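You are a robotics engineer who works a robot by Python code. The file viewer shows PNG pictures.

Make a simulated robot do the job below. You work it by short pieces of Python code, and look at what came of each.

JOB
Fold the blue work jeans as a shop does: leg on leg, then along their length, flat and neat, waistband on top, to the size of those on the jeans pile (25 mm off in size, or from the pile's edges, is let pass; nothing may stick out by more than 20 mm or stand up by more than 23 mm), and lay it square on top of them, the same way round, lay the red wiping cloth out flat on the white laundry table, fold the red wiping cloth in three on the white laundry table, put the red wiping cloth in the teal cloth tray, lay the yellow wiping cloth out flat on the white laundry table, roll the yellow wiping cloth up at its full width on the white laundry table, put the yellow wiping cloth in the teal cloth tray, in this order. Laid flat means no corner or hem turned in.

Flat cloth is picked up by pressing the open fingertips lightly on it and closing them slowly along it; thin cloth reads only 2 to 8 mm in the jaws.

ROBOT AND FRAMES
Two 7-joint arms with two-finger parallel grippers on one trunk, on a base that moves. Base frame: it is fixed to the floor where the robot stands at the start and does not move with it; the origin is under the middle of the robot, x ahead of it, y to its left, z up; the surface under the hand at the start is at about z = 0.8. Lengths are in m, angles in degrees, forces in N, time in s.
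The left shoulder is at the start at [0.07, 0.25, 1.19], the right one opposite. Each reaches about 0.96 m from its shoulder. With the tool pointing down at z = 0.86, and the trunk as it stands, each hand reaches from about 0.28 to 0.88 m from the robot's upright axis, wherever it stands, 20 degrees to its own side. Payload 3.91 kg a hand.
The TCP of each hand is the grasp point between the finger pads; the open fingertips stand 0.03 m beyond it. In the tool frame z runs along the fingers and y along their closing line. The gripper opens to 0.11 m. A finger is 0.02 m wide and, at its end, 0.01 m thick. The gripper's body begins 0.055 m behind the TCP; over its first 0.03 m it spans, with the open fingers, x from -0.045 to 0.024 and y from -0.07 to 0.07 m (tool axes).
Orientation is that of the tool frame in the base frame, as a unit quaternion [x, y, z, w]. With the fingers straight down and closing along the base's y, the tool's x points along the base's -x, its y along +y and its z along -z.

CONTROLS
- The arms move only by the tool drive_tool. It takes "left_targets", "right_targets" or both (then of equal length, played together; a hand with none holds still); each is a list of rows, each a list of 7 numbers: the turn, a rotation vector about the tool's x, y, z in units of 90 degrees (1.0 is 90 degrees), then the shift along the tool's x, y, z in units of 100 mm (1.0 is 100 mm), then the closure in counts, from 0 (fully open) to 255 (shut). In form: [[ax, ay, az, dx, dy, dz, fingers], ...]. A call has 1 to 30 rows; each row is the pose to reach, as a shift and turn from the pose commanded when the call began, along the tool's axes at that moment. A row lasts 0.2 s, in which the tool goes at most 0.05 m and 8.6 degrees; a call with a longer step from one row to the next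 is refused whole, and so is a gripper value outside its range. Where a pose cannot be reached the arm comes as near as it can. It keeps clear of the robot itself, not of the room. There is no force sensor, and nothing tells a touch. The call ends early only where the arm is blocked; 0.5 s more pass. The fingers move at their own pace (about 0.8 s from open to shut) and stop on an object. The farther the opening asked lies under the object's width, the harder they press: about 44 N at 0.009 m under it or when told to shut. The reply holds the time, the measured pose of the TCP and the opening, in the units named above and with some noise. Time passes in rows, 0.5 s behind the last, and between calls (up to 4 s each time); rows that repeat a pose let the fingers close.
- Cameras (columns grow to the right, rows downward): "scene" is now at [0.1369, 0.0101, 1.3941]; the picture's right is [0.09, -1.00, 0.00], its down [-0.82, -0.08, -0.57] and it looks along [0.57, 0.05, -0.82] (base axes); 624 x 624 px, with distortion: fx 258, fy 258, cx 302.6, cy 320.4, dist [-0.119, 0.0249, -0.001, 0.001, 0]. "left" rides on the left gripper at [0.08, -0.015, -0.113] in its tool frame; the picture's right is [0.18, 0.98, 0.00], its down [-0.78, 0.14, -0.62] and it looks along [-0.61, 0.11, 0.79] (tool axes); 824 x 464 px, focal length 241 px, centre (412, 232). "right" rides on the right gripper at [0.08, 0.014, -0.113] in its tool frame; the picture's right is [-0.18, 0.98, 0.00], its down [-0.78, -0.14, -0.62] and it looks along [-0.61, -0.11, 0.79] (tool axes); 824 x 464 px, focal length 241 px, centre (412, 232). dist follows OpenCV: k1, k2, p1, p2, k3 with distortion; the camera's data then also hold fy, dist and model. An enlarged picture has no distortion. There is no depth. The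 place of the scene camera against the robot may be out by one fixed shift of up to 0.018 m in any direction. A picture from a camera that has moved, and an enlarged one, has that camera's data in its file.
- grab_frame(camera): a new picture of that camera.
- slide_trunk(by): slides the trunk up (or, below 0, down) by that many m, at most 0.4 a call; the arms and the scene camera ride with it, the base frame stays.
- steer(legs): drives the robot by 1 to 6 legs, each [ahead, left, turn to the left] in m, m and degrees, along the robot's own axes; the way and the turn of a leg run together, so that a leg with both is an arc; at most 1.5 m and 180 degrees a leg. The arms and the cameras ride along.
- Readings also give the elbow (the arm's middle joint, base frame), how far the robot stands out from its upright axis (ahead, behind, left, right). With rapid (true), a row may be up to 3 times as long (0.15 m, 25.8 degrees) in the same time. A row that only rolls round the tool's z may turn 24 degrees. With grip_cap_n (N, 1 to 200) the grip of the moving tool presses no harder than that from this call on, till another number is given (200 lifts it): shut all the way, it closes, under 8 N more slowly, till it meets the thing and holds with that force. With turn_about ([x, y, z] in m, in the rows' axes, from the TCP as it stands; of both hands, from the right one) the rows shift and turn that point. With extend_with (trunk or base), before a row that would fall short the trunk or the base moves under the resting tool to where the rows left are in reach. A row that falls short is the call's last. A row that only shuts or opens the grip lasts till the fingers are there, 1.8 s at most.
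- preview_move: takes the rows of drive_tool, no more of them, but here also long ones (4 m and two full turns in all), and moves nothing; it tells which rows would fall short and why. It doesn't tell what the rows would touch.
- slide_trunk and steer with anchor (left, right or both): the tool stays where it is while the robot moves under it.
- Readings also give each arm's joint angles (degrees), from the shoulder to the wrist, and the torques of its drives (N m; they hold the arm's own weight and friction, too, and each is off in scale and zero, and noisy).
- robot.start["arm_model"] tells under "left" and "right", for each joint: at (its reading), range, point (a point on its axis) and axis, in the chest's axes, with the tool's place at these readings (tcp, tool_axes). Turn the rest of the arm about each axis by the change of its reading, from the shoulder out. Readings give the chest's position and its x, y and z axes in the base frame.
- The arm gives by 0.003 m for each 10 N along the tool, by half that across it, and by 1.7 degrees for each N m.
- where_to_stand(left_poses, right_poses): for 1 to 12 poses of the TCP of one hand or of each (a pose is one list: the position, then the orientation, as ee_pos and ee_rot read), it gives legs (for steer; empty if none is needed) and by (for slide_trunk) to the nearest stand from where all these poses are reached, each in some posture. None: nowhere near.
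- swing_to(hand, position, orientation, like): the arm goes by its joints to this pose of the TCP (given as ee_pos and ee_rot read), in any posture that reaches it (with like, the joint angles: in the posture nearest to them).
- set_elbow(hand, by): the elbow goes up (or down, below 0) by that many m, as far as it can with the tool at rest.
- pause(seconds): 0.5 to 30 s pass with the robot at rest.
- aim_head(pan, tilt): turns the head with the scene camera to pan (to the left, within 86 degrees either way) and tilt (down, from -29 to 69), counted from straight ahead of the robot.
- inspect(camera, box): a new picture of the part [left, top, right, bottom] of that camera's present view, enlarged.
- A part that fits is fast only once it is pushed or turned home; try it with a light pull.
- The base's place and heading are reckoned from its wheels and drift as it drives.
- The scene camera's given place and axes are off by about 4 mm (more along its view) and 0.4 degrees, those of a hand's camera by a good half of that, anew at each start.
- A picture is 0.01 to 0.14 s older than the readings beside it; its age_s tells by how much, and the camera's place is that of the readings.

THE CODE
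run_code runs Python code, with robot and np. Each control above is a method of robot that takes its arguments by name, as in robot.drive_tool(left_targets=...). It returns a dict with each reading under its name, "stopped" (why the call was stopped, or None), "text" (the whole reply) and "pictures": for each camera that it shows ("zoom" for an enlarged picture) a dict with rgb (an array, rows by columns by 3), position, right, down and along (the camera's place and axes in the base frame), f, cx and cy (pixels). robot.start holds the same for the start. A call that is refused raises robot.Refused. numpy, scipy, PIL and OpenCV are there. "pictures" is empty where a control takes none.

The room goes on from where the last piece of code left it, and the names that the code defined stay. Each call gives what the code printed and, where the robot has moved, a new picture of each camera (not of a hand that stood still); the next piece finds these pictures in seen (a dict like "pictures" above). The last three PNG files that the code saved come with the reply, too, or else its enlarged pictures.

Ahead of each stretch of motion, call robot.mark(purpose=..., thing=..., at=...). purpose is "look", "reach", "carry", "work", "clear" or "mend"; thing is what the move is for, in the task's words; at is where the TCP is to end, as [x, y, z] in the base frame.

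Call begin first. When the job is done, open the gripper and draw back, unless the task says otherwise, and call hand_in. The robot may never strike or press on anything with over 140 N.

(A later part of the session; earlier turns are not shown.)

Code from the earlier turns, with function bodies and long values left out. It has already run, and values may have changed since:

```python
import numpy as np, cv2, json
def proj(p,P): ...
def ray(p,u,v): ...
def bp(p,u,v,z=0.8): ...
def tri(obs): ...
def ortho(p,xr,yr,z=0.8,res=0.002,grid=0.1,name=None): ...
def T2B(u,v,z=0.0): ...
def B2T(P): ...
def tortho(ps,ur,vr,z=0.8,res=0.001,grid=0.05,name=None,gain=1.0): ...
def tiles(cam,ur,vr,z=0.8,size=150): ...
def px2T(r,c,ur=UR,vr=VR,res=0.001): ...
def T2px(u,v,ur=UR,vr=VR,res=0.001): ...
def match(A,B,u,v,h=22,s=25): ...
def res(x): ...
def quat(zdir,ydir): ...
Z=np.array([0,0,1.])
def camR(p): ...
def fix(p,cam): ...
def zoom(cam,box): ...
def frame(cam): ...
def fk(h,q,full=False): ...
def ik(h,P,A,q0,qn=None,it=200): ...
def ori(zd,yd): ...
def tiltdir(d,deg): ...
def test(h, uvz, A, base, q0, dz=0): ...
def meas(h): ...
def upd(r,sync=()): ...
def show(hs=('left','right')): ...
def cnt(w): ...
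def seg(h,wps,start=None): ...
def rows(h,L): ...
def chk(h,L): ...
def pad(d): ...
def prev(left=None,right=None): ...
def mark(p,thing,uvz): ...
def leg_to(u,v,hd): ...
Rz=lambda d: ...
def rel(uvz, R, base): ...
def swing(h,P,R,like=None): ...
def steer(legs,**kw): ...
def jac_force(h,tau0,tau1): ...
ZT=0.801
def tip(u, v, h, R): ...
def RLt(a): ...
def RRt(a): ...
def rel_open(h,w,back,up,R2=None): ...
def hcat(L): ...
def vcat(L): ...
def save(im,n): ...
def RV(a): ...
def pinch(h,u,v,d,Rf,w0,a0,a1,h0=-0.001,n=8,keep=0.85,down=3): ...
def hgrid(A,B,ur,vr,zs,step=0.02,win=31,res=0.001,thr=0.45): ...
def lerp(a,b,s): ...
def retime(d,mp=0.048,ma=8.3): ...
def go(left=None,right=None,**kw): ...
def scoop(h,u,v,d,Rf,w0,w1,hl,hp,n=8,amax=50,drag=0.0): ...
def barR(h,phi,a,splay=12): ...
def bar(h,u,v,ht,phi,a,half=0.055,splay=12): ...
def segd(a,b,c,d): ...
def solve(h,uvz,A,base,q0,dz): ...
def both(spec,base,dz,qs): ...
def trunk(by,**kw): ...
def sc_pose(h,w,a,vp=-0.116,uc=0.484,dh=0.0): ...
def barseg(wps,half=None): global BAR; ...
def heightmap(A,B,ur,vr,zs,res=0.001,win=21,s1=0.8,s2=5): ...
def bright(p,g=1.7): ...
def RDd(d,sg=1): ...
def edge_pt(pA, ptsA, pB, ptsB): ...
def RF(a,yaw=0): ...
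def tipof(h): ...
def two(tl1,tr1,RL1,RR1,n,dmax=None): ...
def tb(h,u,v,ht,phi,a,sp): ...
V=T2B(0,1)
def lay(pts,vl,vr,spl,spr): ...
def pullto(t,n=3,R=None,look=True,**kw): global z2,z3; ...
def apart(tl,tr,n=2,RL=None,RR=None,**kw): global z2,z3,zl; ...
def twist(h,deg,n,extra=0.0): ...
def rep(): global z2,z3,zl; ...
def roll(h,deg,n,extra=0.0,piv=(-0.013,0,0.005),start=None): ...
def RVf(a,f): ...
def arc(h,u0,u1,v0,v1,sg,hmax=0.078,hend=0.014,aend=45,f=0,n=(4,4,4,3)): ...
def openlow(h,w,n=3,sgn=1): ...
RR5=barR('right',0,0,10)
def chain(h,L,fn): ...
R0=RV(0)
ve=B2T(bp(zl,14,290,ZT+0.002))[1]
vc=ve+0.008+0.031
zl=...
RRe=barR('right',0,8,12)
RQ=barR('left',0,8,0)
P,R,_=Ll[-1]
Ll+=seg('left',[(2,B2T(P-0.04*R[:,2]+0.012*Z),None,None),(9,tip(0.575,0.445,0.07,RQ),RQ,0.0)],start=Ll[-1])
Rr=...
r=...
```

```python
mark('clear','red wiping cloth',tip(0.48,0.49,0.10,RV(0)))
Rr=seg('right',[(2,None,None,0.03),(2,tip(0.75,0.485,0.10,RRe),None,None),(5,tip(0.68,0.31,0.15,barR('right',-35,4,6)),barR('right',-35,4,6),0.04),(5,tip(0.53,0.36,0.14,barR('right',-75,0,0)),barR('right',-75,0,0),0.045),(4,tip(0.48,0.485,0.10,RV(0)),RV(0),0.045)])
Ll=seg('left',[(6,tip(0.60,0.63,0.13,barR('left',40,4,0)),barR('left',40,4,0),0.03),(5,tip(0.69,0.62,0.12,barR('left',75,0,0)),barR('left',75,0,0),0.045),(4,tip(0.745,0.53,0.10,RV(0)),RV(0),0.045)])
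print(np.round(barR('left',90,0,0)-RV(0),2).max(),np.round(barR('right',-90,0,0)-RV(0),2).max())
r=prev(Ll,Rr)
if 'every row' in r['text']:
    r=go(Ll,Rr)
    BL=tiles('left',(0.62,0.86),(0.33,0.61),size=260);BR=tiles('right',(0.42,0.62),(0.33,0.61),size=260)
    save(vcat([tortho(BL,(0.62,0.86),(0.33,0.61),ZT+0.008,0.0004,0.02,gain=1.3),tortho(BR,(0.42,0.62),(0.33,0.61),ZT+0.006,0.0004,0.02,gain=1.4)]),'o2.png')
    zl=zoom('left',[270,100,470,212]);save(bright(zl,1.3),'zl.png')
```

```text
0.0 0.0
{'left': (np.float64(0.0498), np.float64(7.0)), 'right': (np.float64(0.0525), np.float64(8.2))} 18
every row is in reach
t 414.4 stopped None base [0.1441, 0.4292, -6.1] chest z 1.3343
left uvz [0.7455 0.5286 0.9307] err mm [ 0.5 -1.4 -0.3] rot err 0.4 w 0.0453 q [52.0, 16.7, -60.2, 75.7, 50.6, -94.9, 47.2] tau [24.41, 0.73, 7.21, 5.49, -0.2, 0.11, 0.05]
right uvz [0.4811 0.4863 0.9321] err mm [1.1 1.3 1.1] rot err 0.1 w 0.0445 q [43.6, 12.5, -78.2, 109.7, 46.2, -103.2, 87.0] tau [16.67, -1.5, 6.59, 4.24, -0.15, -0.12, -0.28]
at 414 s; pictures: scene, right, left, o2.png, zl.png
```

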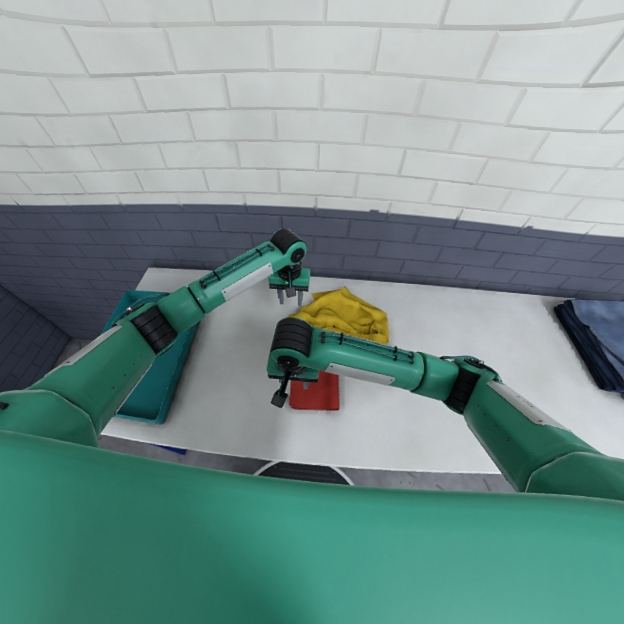

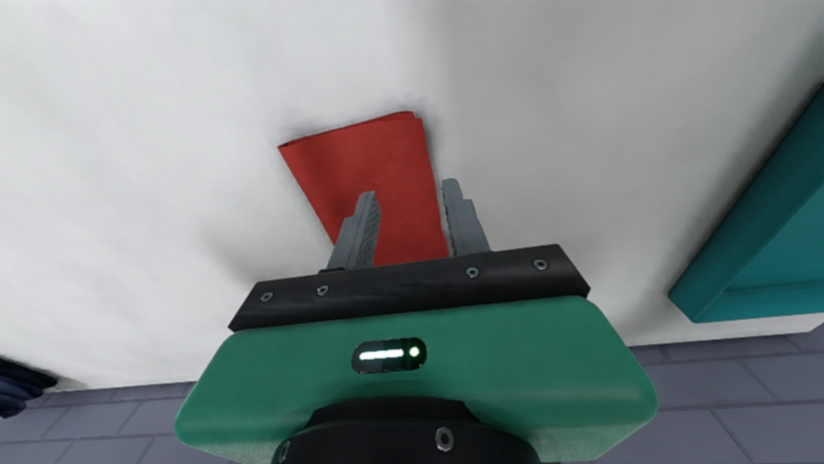

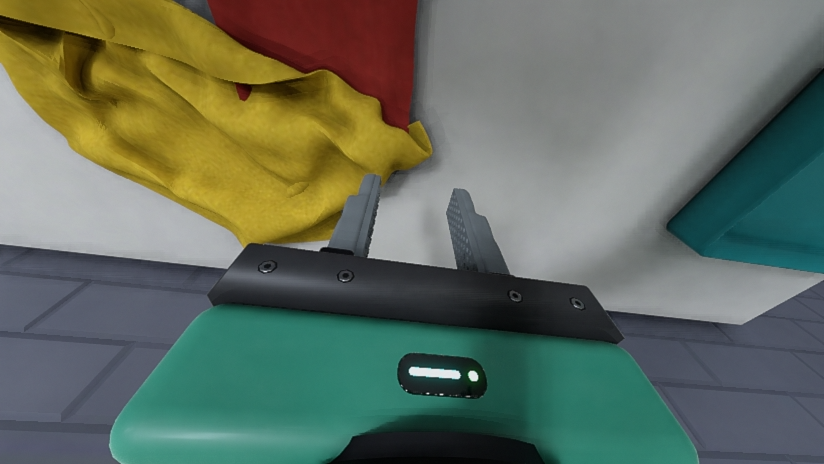

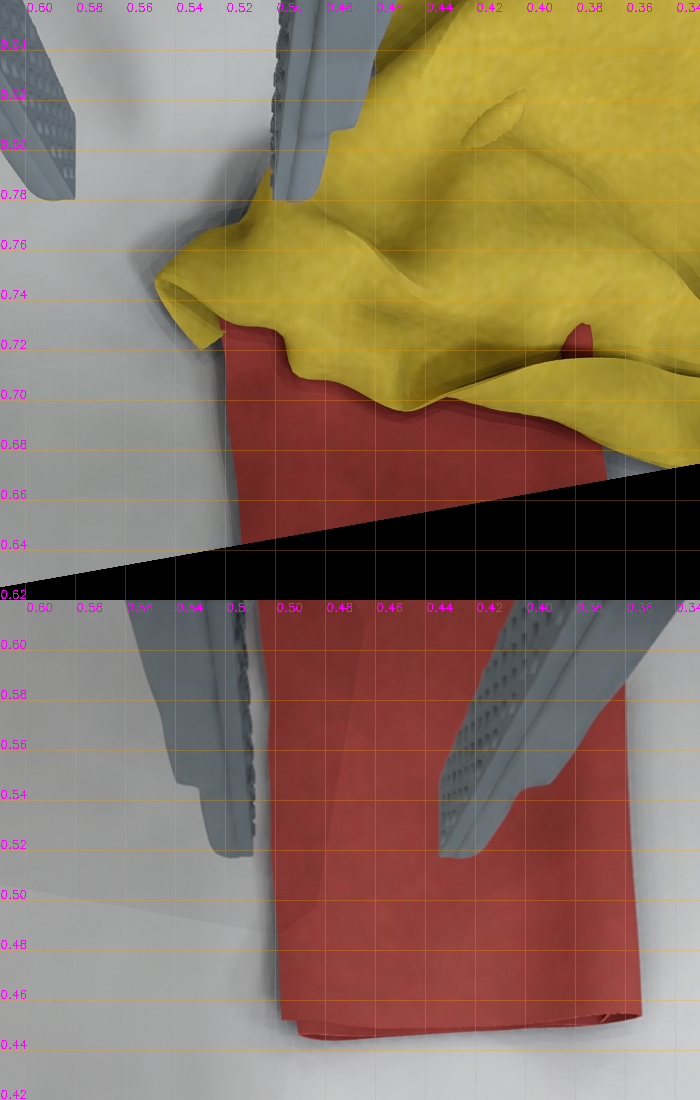

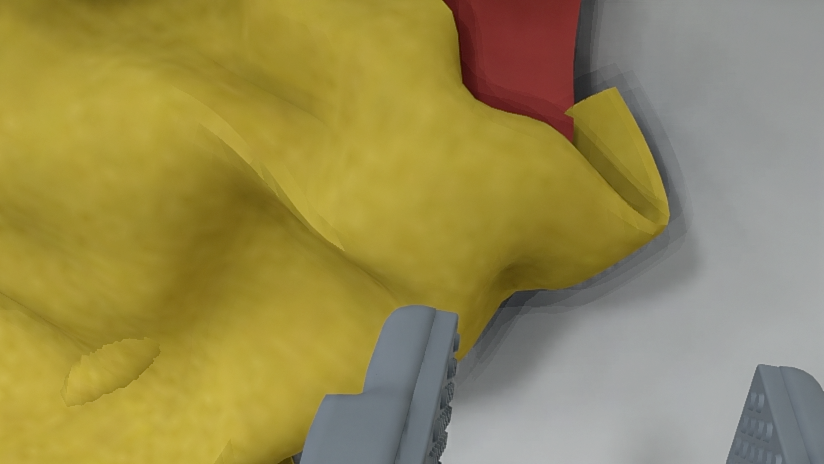

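```python
RY=barR('right',-25,5,5);RY2=barR('right',-25,25,5)
mark('work','yellow wiping cloth',tip(0.865,0.39,0.04,RY2))
Rr=seg('right',[(8,tip(0.675,0.32,0.06,RY),RY,0.06),(2,tip(0.68,0.32,0.004,RY),RY,0.06),(5,tip(0.68,0.32,0.004,RY),RY,0.0),(1,None,None,None),(3,tip(0.72,0.33,0.09,RY),RY,None),(4,tip(0.85,0.37,0.09,RY2),RY2,None),(2,tip(0.875,0.385,0.045,RY2),RY2,None)])
r=prev(right=Rr)
if 'every row' in r['text']:
    r=go(right=Rr)
    BL=tiles('left',(0.62,0.86),(0.33,0.61),size=260)
    tortho(BL,(0.62,0.86),(0.33,0.61),ZT+0.008,0.0004,0.02,'o2.png',gain=1.3)
    z5=zoom('scene',[265,290,395,420]);save(bright(z5,1.3),'z5.png')
```

```text
{'right': (np.float64(0.0531), np.float64(8.2))} 25
every row is in reach
t 431.4 stopped None base [0.1441, 0.4292, -6.1] chest z 1.3355
right uvz [0.8636 0.3892 0.8704] err mm [ 1.2  1.3 -2.7] rot err 0.2 w 0.0022 q [62.9, 7.0, -86.1, 51.6, 43.3, -62.7, -10.0] tau [26.59, -1.51, 5.91, 1.23, -0.73, -0.01, -0.11]
at 431 s; pictures: scene, right, o2.png, z5.png
```

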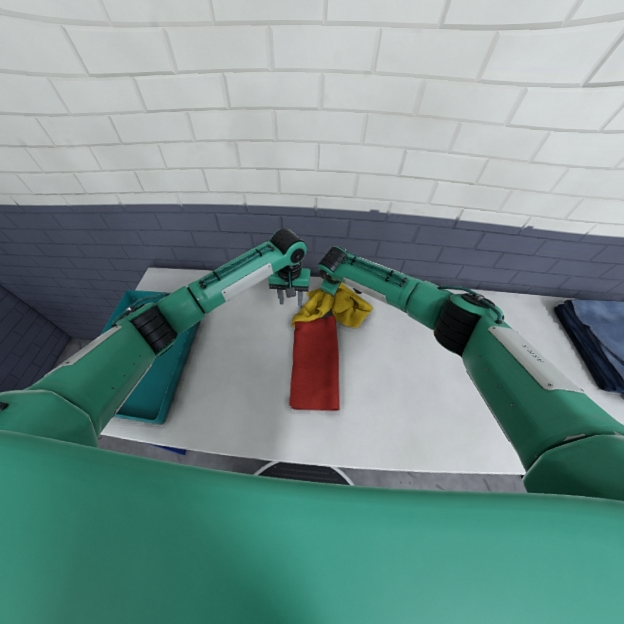

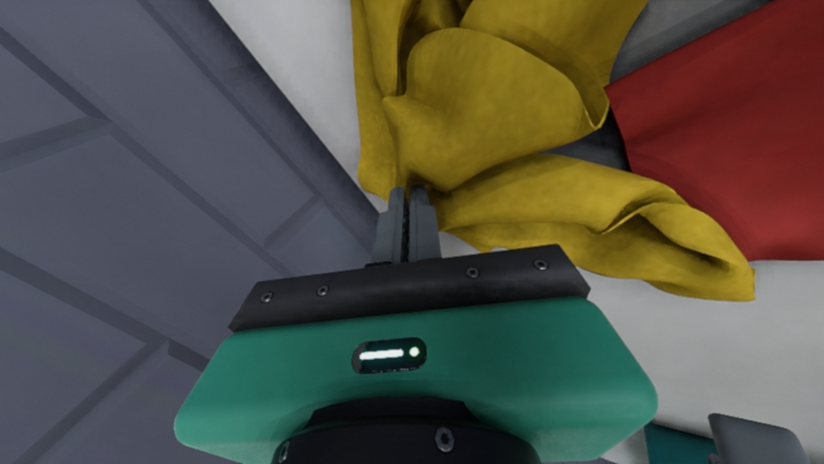

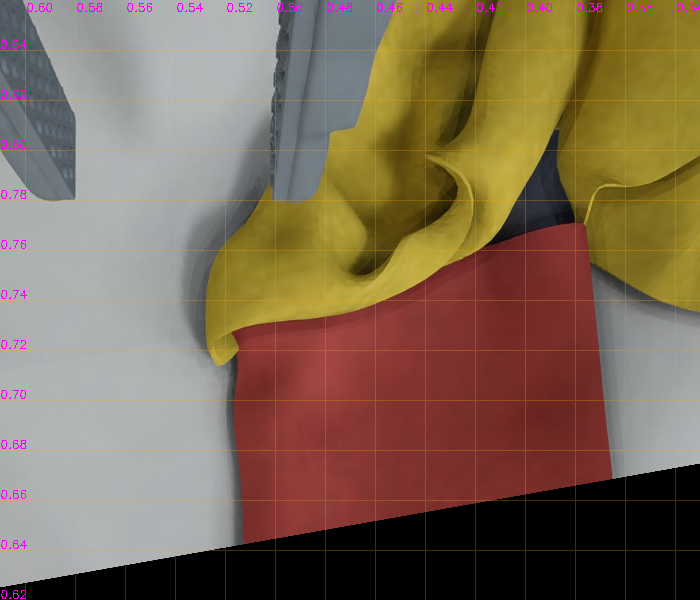

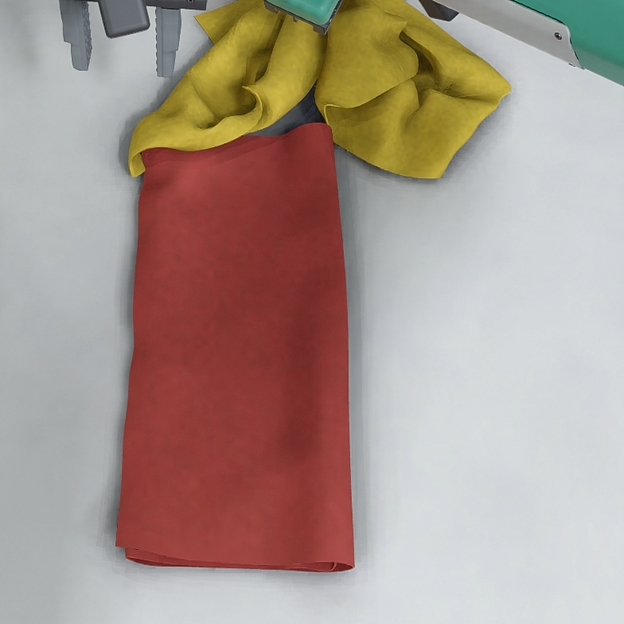

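```python
z2=zoom('right',[560,60,824,320]);save(bright(z2,1.5),'z2.png')
zl=zoom('left',[350,95,450,151]);save(bright(zl,1.4),'zl.png')
A=tiles('scene',(0.44,0.8),(0.33,0.55),size=90);BR=tiles('right',(0.44,0.8),(0.33,0.55),size=200)
X,e=tri([(frame('right'),605,88),(z5,331,125)]);print('far right corner',B2T(X).round(4),e)
z6=zoom('scene',[282,308,312,338]);save(bright(z6,1.4),'z6.png')
```

```text
far right corner [0.7706 0.3777 0.8088] [5.828481076072005e-05, 5.8284810760622395e-05]
at 431 s; pictures: z2.png, zl.png, z6.png
```

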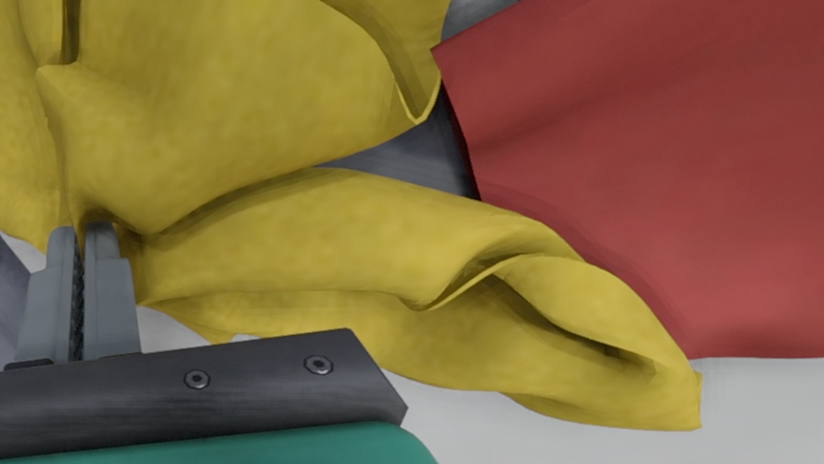

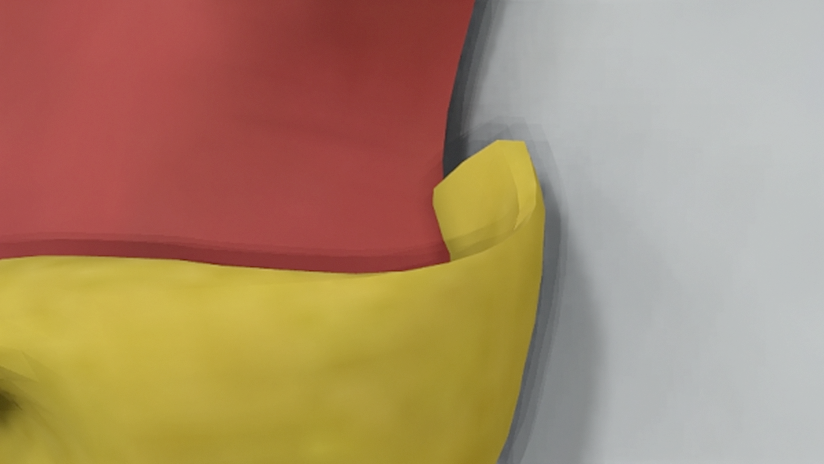

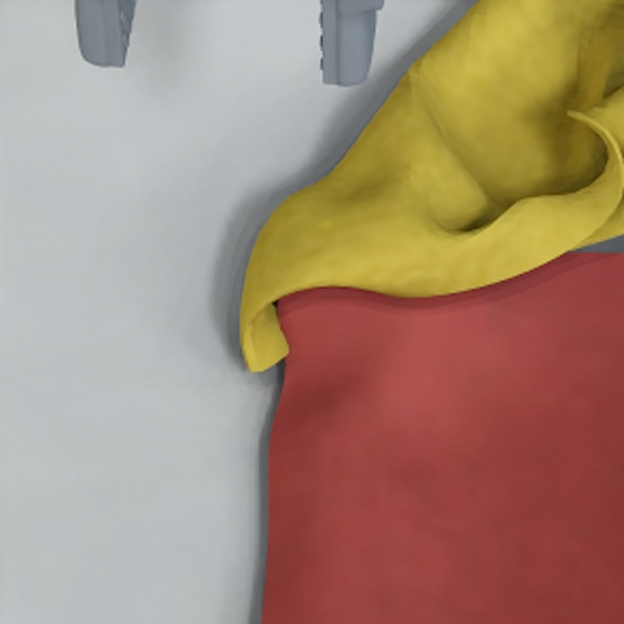

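```python
Rn=lambda a:RV(-a)
def scoop2(h,u,v,d,Rf,w0,hl,hp,n=10,amax=12):
    S=scoop(h,u,v,d,Rf,w0,0.0,hl,hp,n=n,amax=amax)
    return S
SR=scoop2('right',0.476,0.507,(0,-1),Rn,0.055,-0.001,0.002)
SL=scoop2('left',0.736,0.536,(0,-1),Rn,0.074,-0.001,0.003)
Rr=seg('right',[(2,None,None,0.035),(2,tip(0.86,0.38,0.11,RY2),None,None),(5,tip(0.68,0.33,0.13,barR('right',-55,10,0)),barR('right',-55,10,0),0.05),(6,B2T(SR[0][0]+0.04*Z),SR[0][1],0.055),(3,B2T(SR[0][0]),None,None)])+SR[1:]+[SR[-1]]
Ll=seg('left',[(12,None,None,None),(3,B2T(SL[0][0]+0.05*Z),SL[0][1],0.074),(3,B2T(SL[0][0]),None,None)])+SL[1:]+[SL[-1]]
Rr+=seg('right',[(3,tip(0.476,0.462,0.03,R0),R0,None)],start=Rr[-1]);Ll+=seg('left',[(3,tip(0.736,0.472,0.03,R0),R0,None)],start=Ll[-1])
r=prev(Ll,Rr)
if 'every row' in r['text']:
    mark('reach','red wiping cloth',B2T(Rr[-1][0]))
    r=go(Ll,Rr)
    z2=zoom('right',[300,100,520,224]);save(bright(z2,1.5),'z2.png')
    zl=zoom('left',[300,60,560,206]);save(bright(zl,1.3),'zl.png')
```

```text
{'left': (np.float64(0.0248), np.float64(4.0)), 'right': (np.float64(0.0588), np.float64(7.0))} 32
every row is in reach
t 440.2 stopped None base [0.1441, 0.4293, -6.1] chest z 1.3367
left uvz [0.7361 0.4706 0.8617] err mm [ 0.1 -1.4  0.7] rot err 0.2 w 0.0087 q [49.1, 8.9, -63.4, 65.5, 46.1, -87.4, 47.9] tau [24.2, -1.47, 6.51, 6.37, -0.2, 0.12, 0.01]
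right uvz [0.4765 0.4632 0.8606] err mm [ 0.5  1.2 -0.4] rot err 0.3 w 0.0032 q [37.6, 16.0, -79.7, 105.5, 39.7, -96.0, 81.8] tau [16.25, -2.58, 5.7, 5.52, -0.22, -0.3, -0.16]
at 440 s; pictures: scene, right, left, z2.png, zl.png
```

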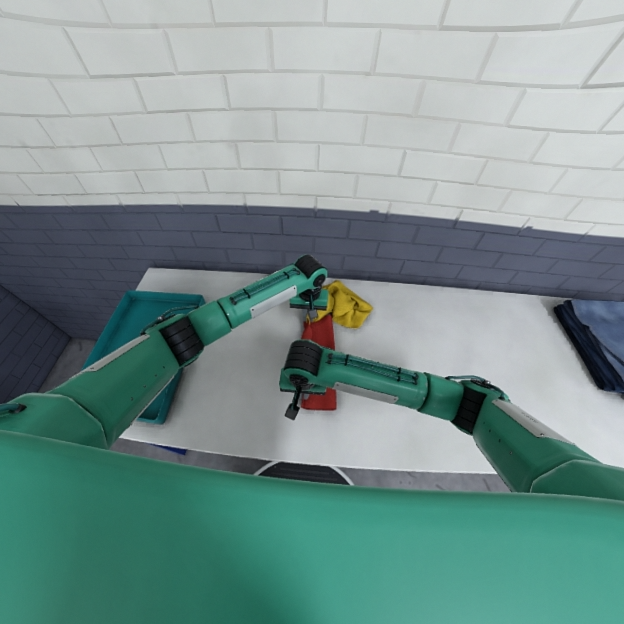

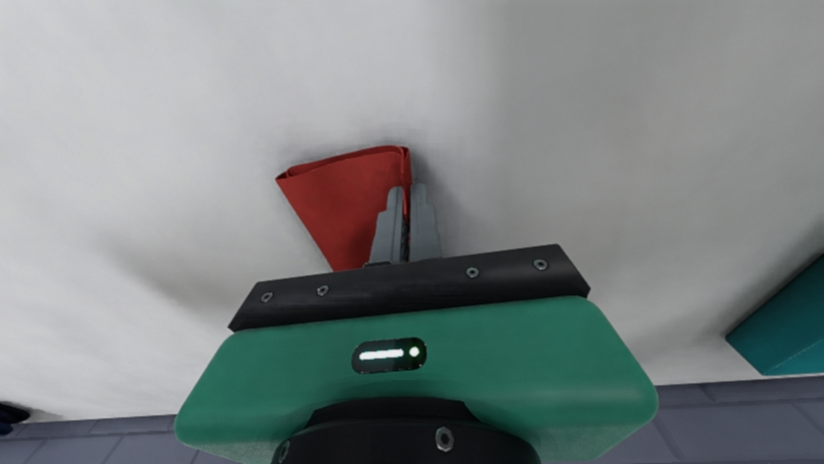

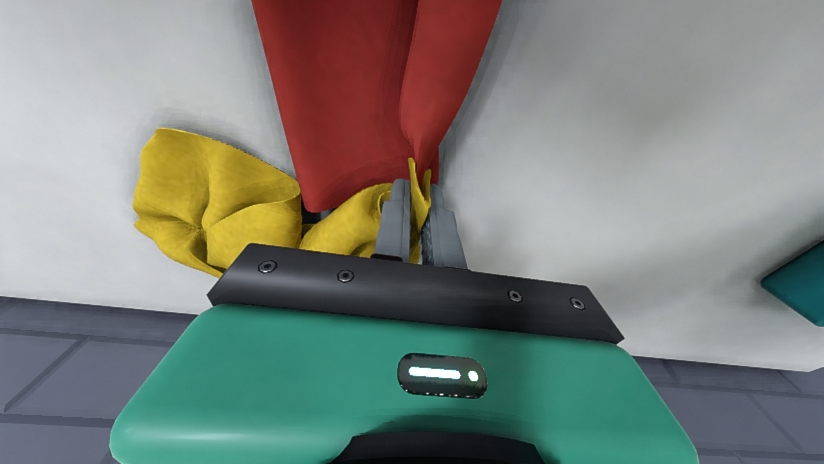

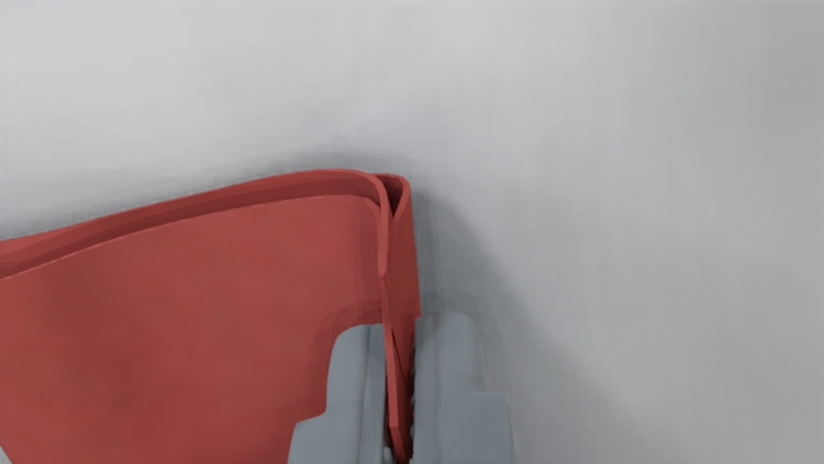

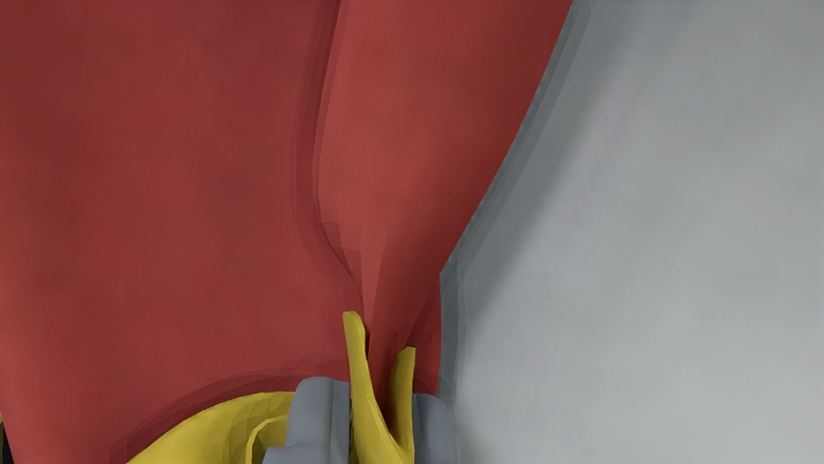

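```python
Ll=seg('left',[(3,tip(0.738,0.45,0.09,R0),R0,None),(4,tip(0.738,0.465,0.185,R0),R0,None)])
Rr=seg('right',[(3,tip(0.476,0.44,0.09,R0),R0,None),(4,tip(0.476,0.462,0.185,R0),R0,None)])
r=prev(Ll,Rr)
if 'every row' in r['text']:
    mark('carry','red wiping cloth',tip(0.476,0.97,0.02,R0))
    r=go(Ll,Rr)
    z2=zoom('right',[280,40,560,198]);save(bright(z2,1.5),'z2.png')
    zl=zoom('left',[200,0,560,202]);save(bright(zl,1.3),'zl.png')
```

```text
{'left': (np.float64(0.0266), np.float64(0.0)), 'right': (np.float64(0.0275), np.float64(0.0))} 7
every row is in reach
t 442.2 stopped None base [0.1441, 0.4292, -6.1] chest z 1.335
left uvz [0.7391 0.4624 1.0161] err mm [ 1.1 -2.6  0.1] rot err 0.2 w 0.0087 q [57.9, 10.5, -59.0, 77.8, 52.8, -103.5, 54.0] tau [26.06, -1.25, 7.38, 4.85, -0.33, 0.11, 0.0]
right uvz [0.4766 0.4629 1.0154] err mm [ 0.6  0.9 -0.6] rot err 0.3 w 0.0032 q [60.0, 16.0, -83.4, 118.6, 63.1, -101.5, 98.1] tau [18.54, -1.06, 7.71, 2.45, -0.28, -0.17, -0.16]
at 443 s; pictures: scene, right, left, z2.png, zl.png
```

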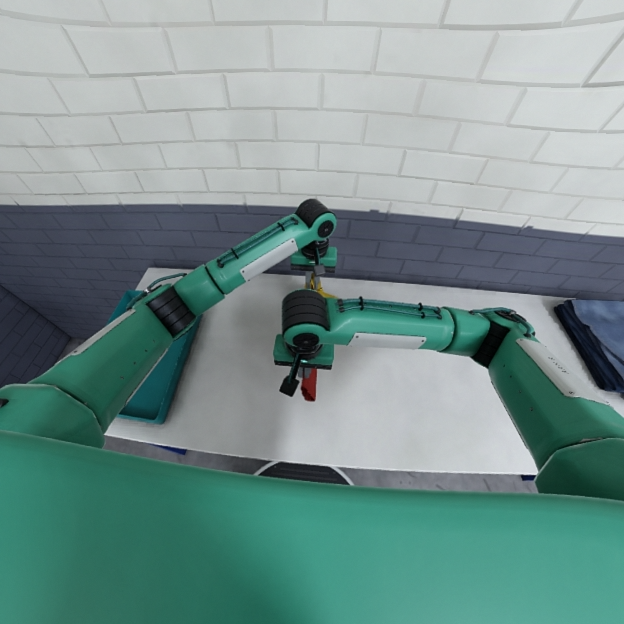

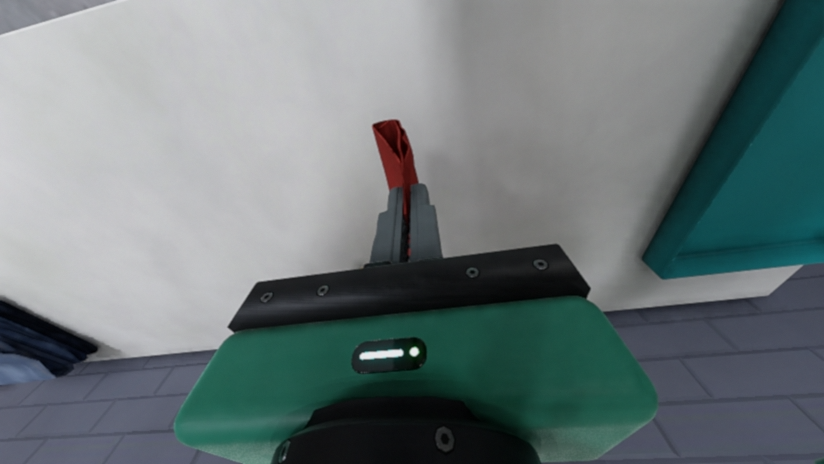

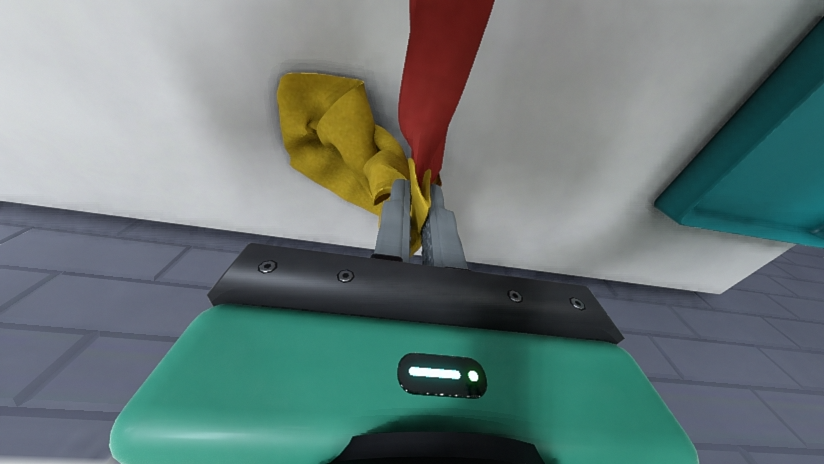

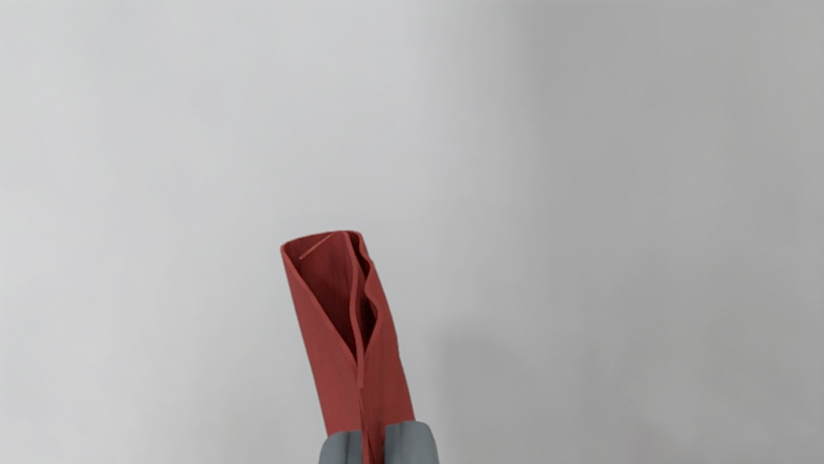

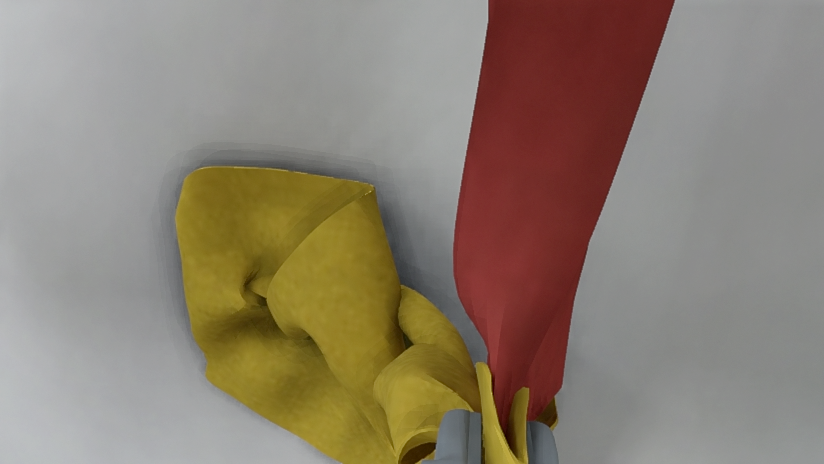

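```python
lg=leg_to(0.10,0.86,0);print(lg)
r=steer([lg])
BL=tiles('left',(0.3,0.95),(0.6,1.25),size=400);BR=tiles('right',(0.3,0.95),(0.6,1.25),size=400);A=tiles('scene',(0.3,0.95),(0.6,1.25),size=200)
save(hcat([tortho(BL+BR,(0.3,0.95),(0.65,1.25),ZT+0.05,0.001,0.05,gain=1.3),tortho(A,(0.3,0.95),(0.65,1.25),ZT+0.05,0.001,0.05,gain=1.3)]),'o.png')
```

```text
[0.0006200183356970781, 0.41817601970243773, 0.14999999999999947]
t 447.4 stopped None base [0.1851, 0.8338, -5.4] chest z 1.3359
left uvz [0.7407 0.8777 1.0155] err mm [0. 0. 0.] rot err 0.0 w 0.0087 q [57.9, 10.5, -59.0, 77.8, 52.8, -103.5, 54.0] tau [25.96, -1.31, 7.57, 5.03, -0.19, 0.23, -0.03]
right uvz [0.4785 0.8745 1.0138] err mm [0. 0. 0.] rot err 0.0 w 0.0032 q [59.9, 16.0, -83.4, 118.6, 63.0, -101.5, 98.1] tau [19.56, -0.94, 7.49, 2.39, -0.12, -0.26, -0.13]
at 448 s; pictures: scene, right, left, o.png
```

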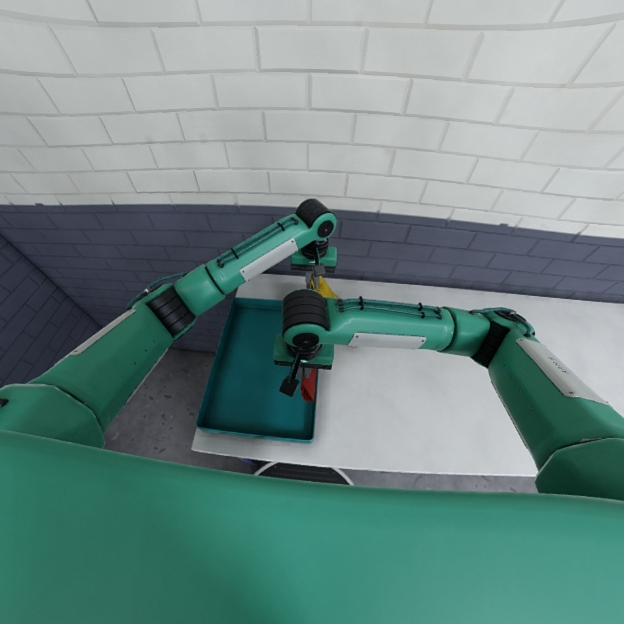

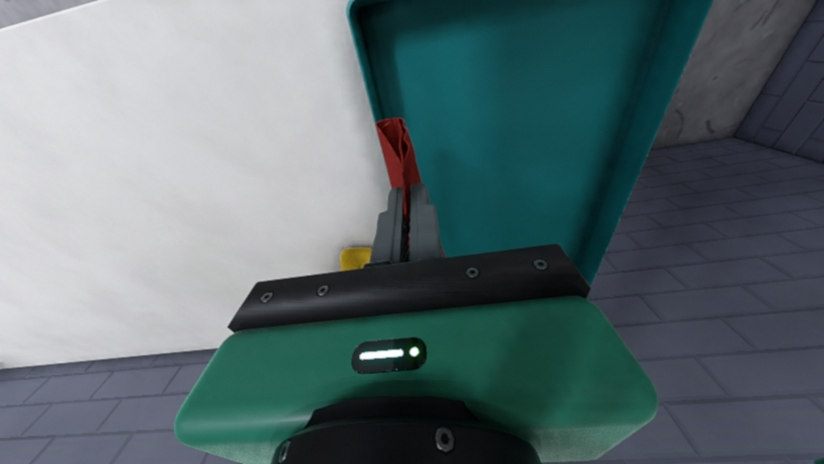

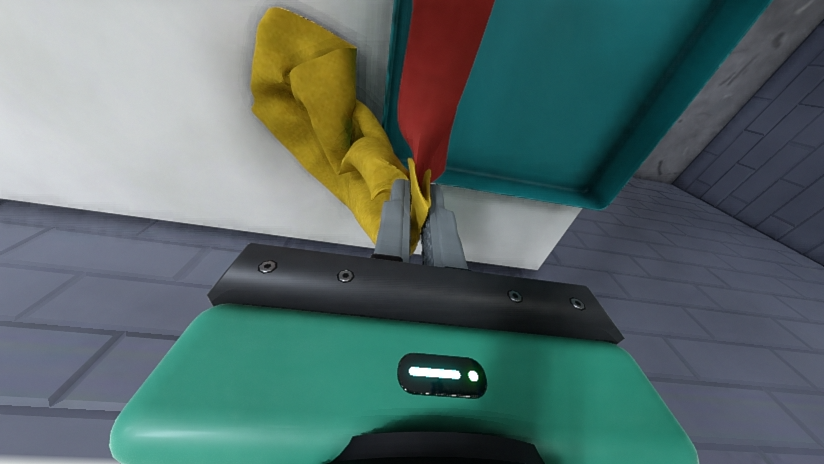

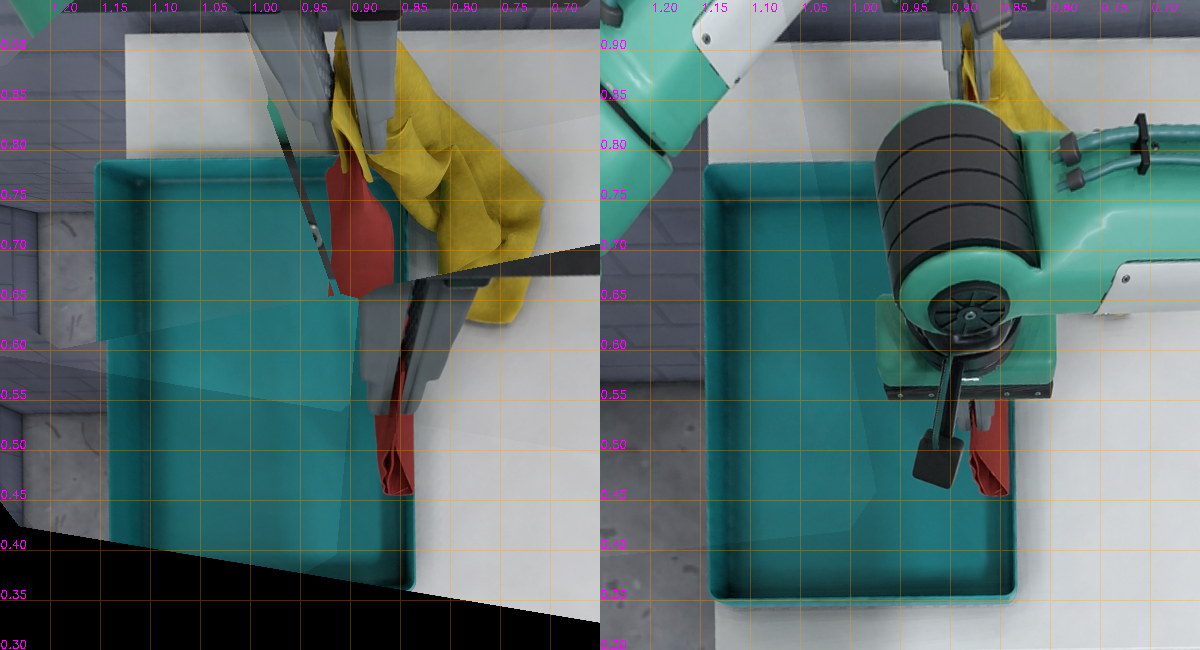

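```python
def laydown(h,u,v0,r,aend,hend):
    w=[(2,tip(u,v0+0.012,0.165,R0),R0,None),(3,tip(u,v0+0.018,r+0.008,R0),R0,None)]
    for n,th,a in((3,30,0.3),(3,58,0.7),(3,90,1.0)):
        R=RV(-aend*a);t=np.radians(th);w.append((n,tip(u,v0+r*np.sin(t)+0.006*(1-a),hend+(r-hend+0.002)*np.cos(t),R),R,None))
    return seg(h,w)
Rr=laydown('right',0.478,0.862,0.104,42,0.019);Ll=laydown('left',0.740,0.869,0.090,10,0.017)
r=prev(Ll,Rr)
if 'every row' in r['text']:
    mark('carry','red wiping cloth',B2T(Rr[-1][0]))
    r=go(Ll,Rr)
    z2=zoom('right',[280,80,560,238]);save(bright(z2,1.5),'z2.png')
    zl=zoom('left',[200,0,560,202]);save(bright(zl,1.3),'zl.png')
```

```text
{'left': (np.float64(0.0275), np.float64(1.3)), 'right': (np.float64(0.021), np.float64(5.6))} 14
right hand would fall short: row 14 (row 14: the arm would meet the robot's body; short by 0.012 m and 3.0 degrees; the last pose is in reach with the trunk moved by -0.05 m; with extend_with the robot looks for a place from which the rows are in reach)
at 448 s; pictures: scene
```

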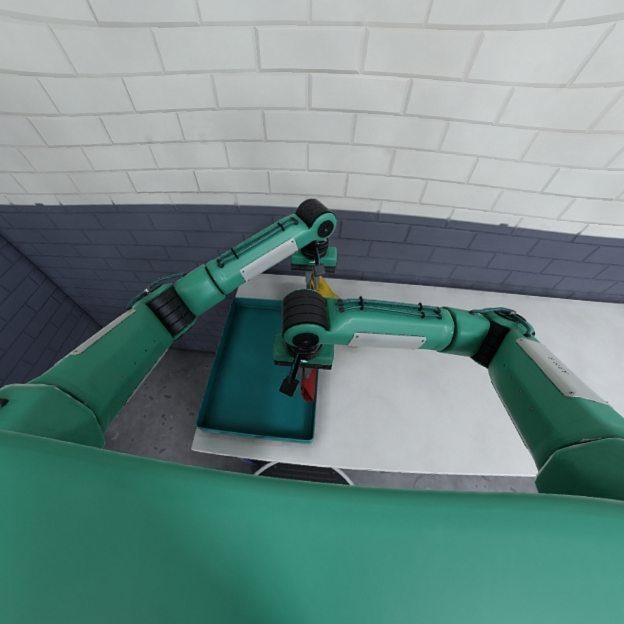

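```python
mark('carry','red wiping cloth',tip(0.478,0.966,0.019,RV(-42)))
r=go(seg('left',[(1,tip(0.740,0.885,0.18,R0),R0,None)]),seg('right',[(1,tip(0.478,0.881,0.18,R0),R0,None)]),quiet=True)
r=trunk(-0.06)
def laydown(h,u,v0,r,aend,hend):
    w=[]
    for n,th,a in((3,30,0.3),(3,58,0.7),(3,90,1.0)):
        R=RV(-aend*a);t=np.radians(th);w.append((n,tip(u,v0+r*np.sin(t)+0.006*(1-a),hend+(r-hend+0.002)*np.cos(t),R),R,None))
    return seg(h,[(1,tip(u,v0+0.02,r+0.006,R0),R0,None)]+w)
Rr=laydown('right',0.478,0.862,0.104,40,0.019);Ll=laydown('left',0.740,0.869,0.090,10,0.017)
r=prev(Ll,Rr)
if 'every row' in r['text']:
    r=go(Ll,Rr)
    z2=zoom('right',[280,80,560,238]);save(bright(z2,1.5),'z2.png')
    zl=zoom('left',[200,0,560,202]);save(bright(zl,1.3),'zl.png')
```

```text
{'left': (np.float64(0.0248), np.float64(1.3)), 'right': (np.float64(0.0191), np.float64(5.3))} 10
every row is in reach
t 453.5 stopped None base [0.1851, 0.8337, -5.4] chest z 1.2768
left uvz [0.7414 0.9662 0.8505] err mm [1.4 2.  3. ] rot err 0.3 w 0.0088 q [47.0, 21.2, -55.3, 77.4, 55.1, -87.2, 41.3] tau [20.48, 3.49, 5.8, 4.7, -0.11, 0.22, 0.03]
right uvz [0.4777 0.987  0.8437] err mm [-0.3  1.7  0.7] rot err 0.3 w 0.0032 q [67.8, -21.6, -114.5, 68.9, 80.9, -108.0, 98.5] tau [18.64, -5.73, 6.97, 0.01, 0.08, -0.88, -0.11]
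at 454 s; pictures: scene, right, left, z2.png, zl.png
```

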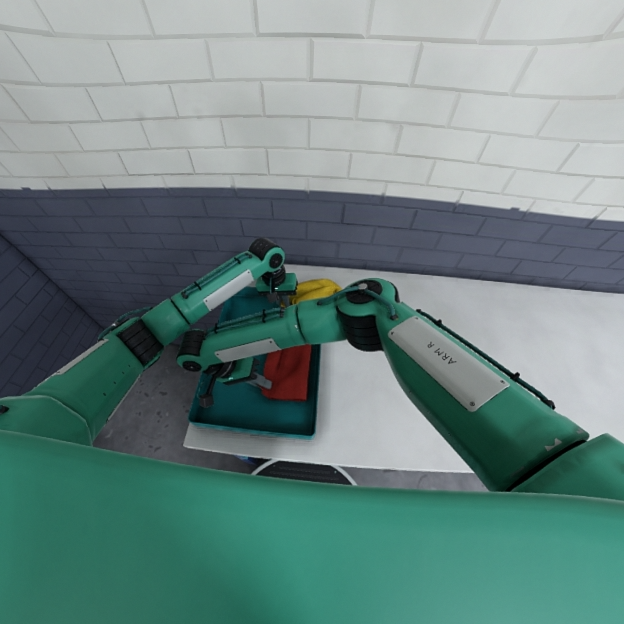

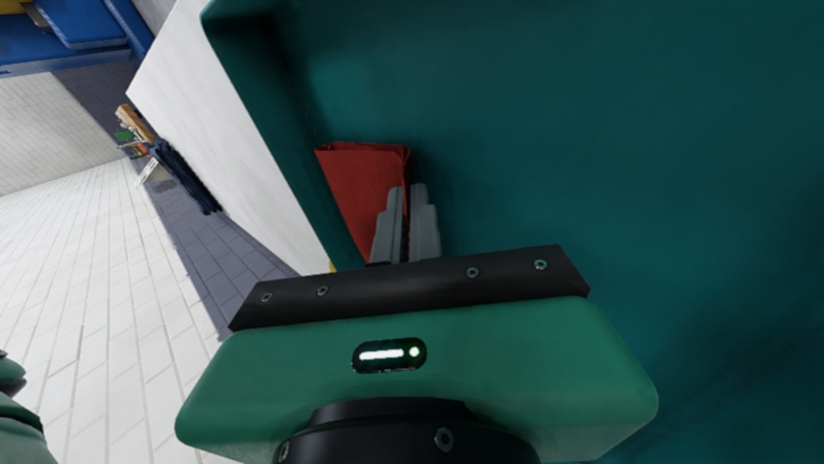

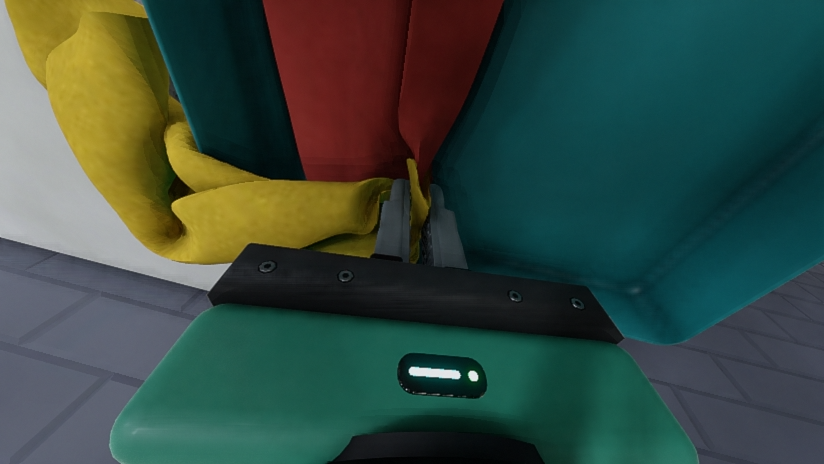

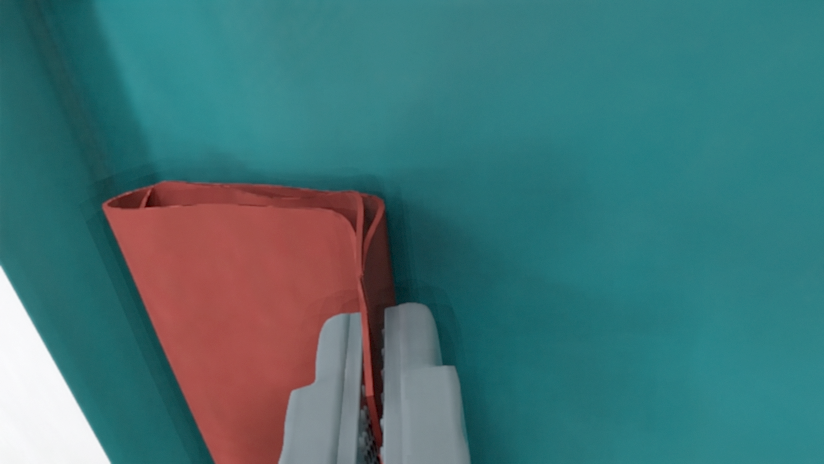

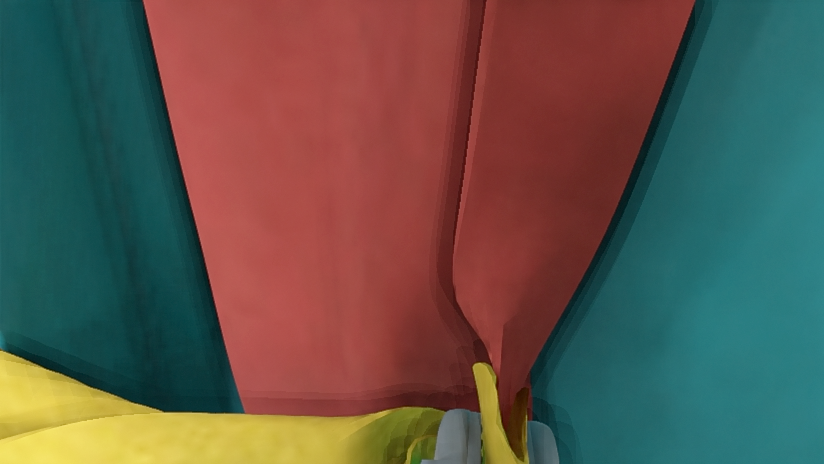

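```python
Ll=seg('left',[(4,tip(0.740,0.966,0.021,RV(-42)),RV(-42),None)])
Ll=chain('left',Ll,lambda:openlow('left',0.022,3));P,R,_=Ll[-1]
Ll+=seg('left',[(3,B2T(P+0.04*V+0.012*Z),None,None),(2,B2T(P+0.055*V+0.06*Z),None,None),(5,tip(0.73,1.0,0.14,RV(-5)),RV(-5),0.04)],start=Ll[-1])
Rr=seg('right',[(4,None,None,None)])
Rr=chain('right',Rr,lambda:openlow('right',0.014,3));P,R,_=Rr[-1]
Rr+=seg('right',[(3,tip(0.478,1.008,0.03,RV(-28)),RV(-28),None),(2,tip(0.478,1.015,0.08,RV(-15)),RV(-15),None),(5,tip(0.50,0.86,0.16,RV(0)),RV(0),0.04)],start=Rr[-1])
r=prev(Ll,Rr)
if 'every row' in r['text']:
    mark('clear','red wiping cloth',B2T(Ll[-1][0]))
    r=go(Ll,Rr)
    BL=tiles('left',(0.4,0.85),(0.6,1.15),size=300);BR=tiles('right',(0.4,0.85),(0.6,1.15),size=300)
    save(hcat([tortho(BL,(0.4,0.85),(0.65,1.1),ZT+0.008,0.0008,0.05,gain=1.3),tortho(BR,(0.4,0.85),(0.65,1.1),ZT+0.008,0.0008,0.05,gain=1.4)]),'o.png')
```

```text
{'left': (np.float64(0.0269), np.float64(8.0)), 'right': (np.float64(0.0544), np.float64(6.5))} 17
every row is in reach
t 458.3 stopped None base [0.185, 0.8337, -5.4] chest z 1.2785
left uvz [0.731  1.0014 0.9713] err mm [ 1.  -1.2  0.4] rot err 0.2 w 0.0402 q [54.6, 27.1, -53.9, 89.3, 60.7, -101.3, 47.7] tau [24.74, 2.78, 8.23, 4.56, -0.2, 0.09, 0.09]
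right uvz [0.499  0.8594 0.9897] err mm [-1.  -0.6 -1.3] rot err 0.3 w 0.0399 q [78.5, 18.8, -94.8, 118.9, 76.4, -87.9, 101.3] tau [21.53, 0.76, 8.74, 0.73, -0.19, -0.18, -0.33]
at 458 s; pictures: scene, right, left, o.png
```

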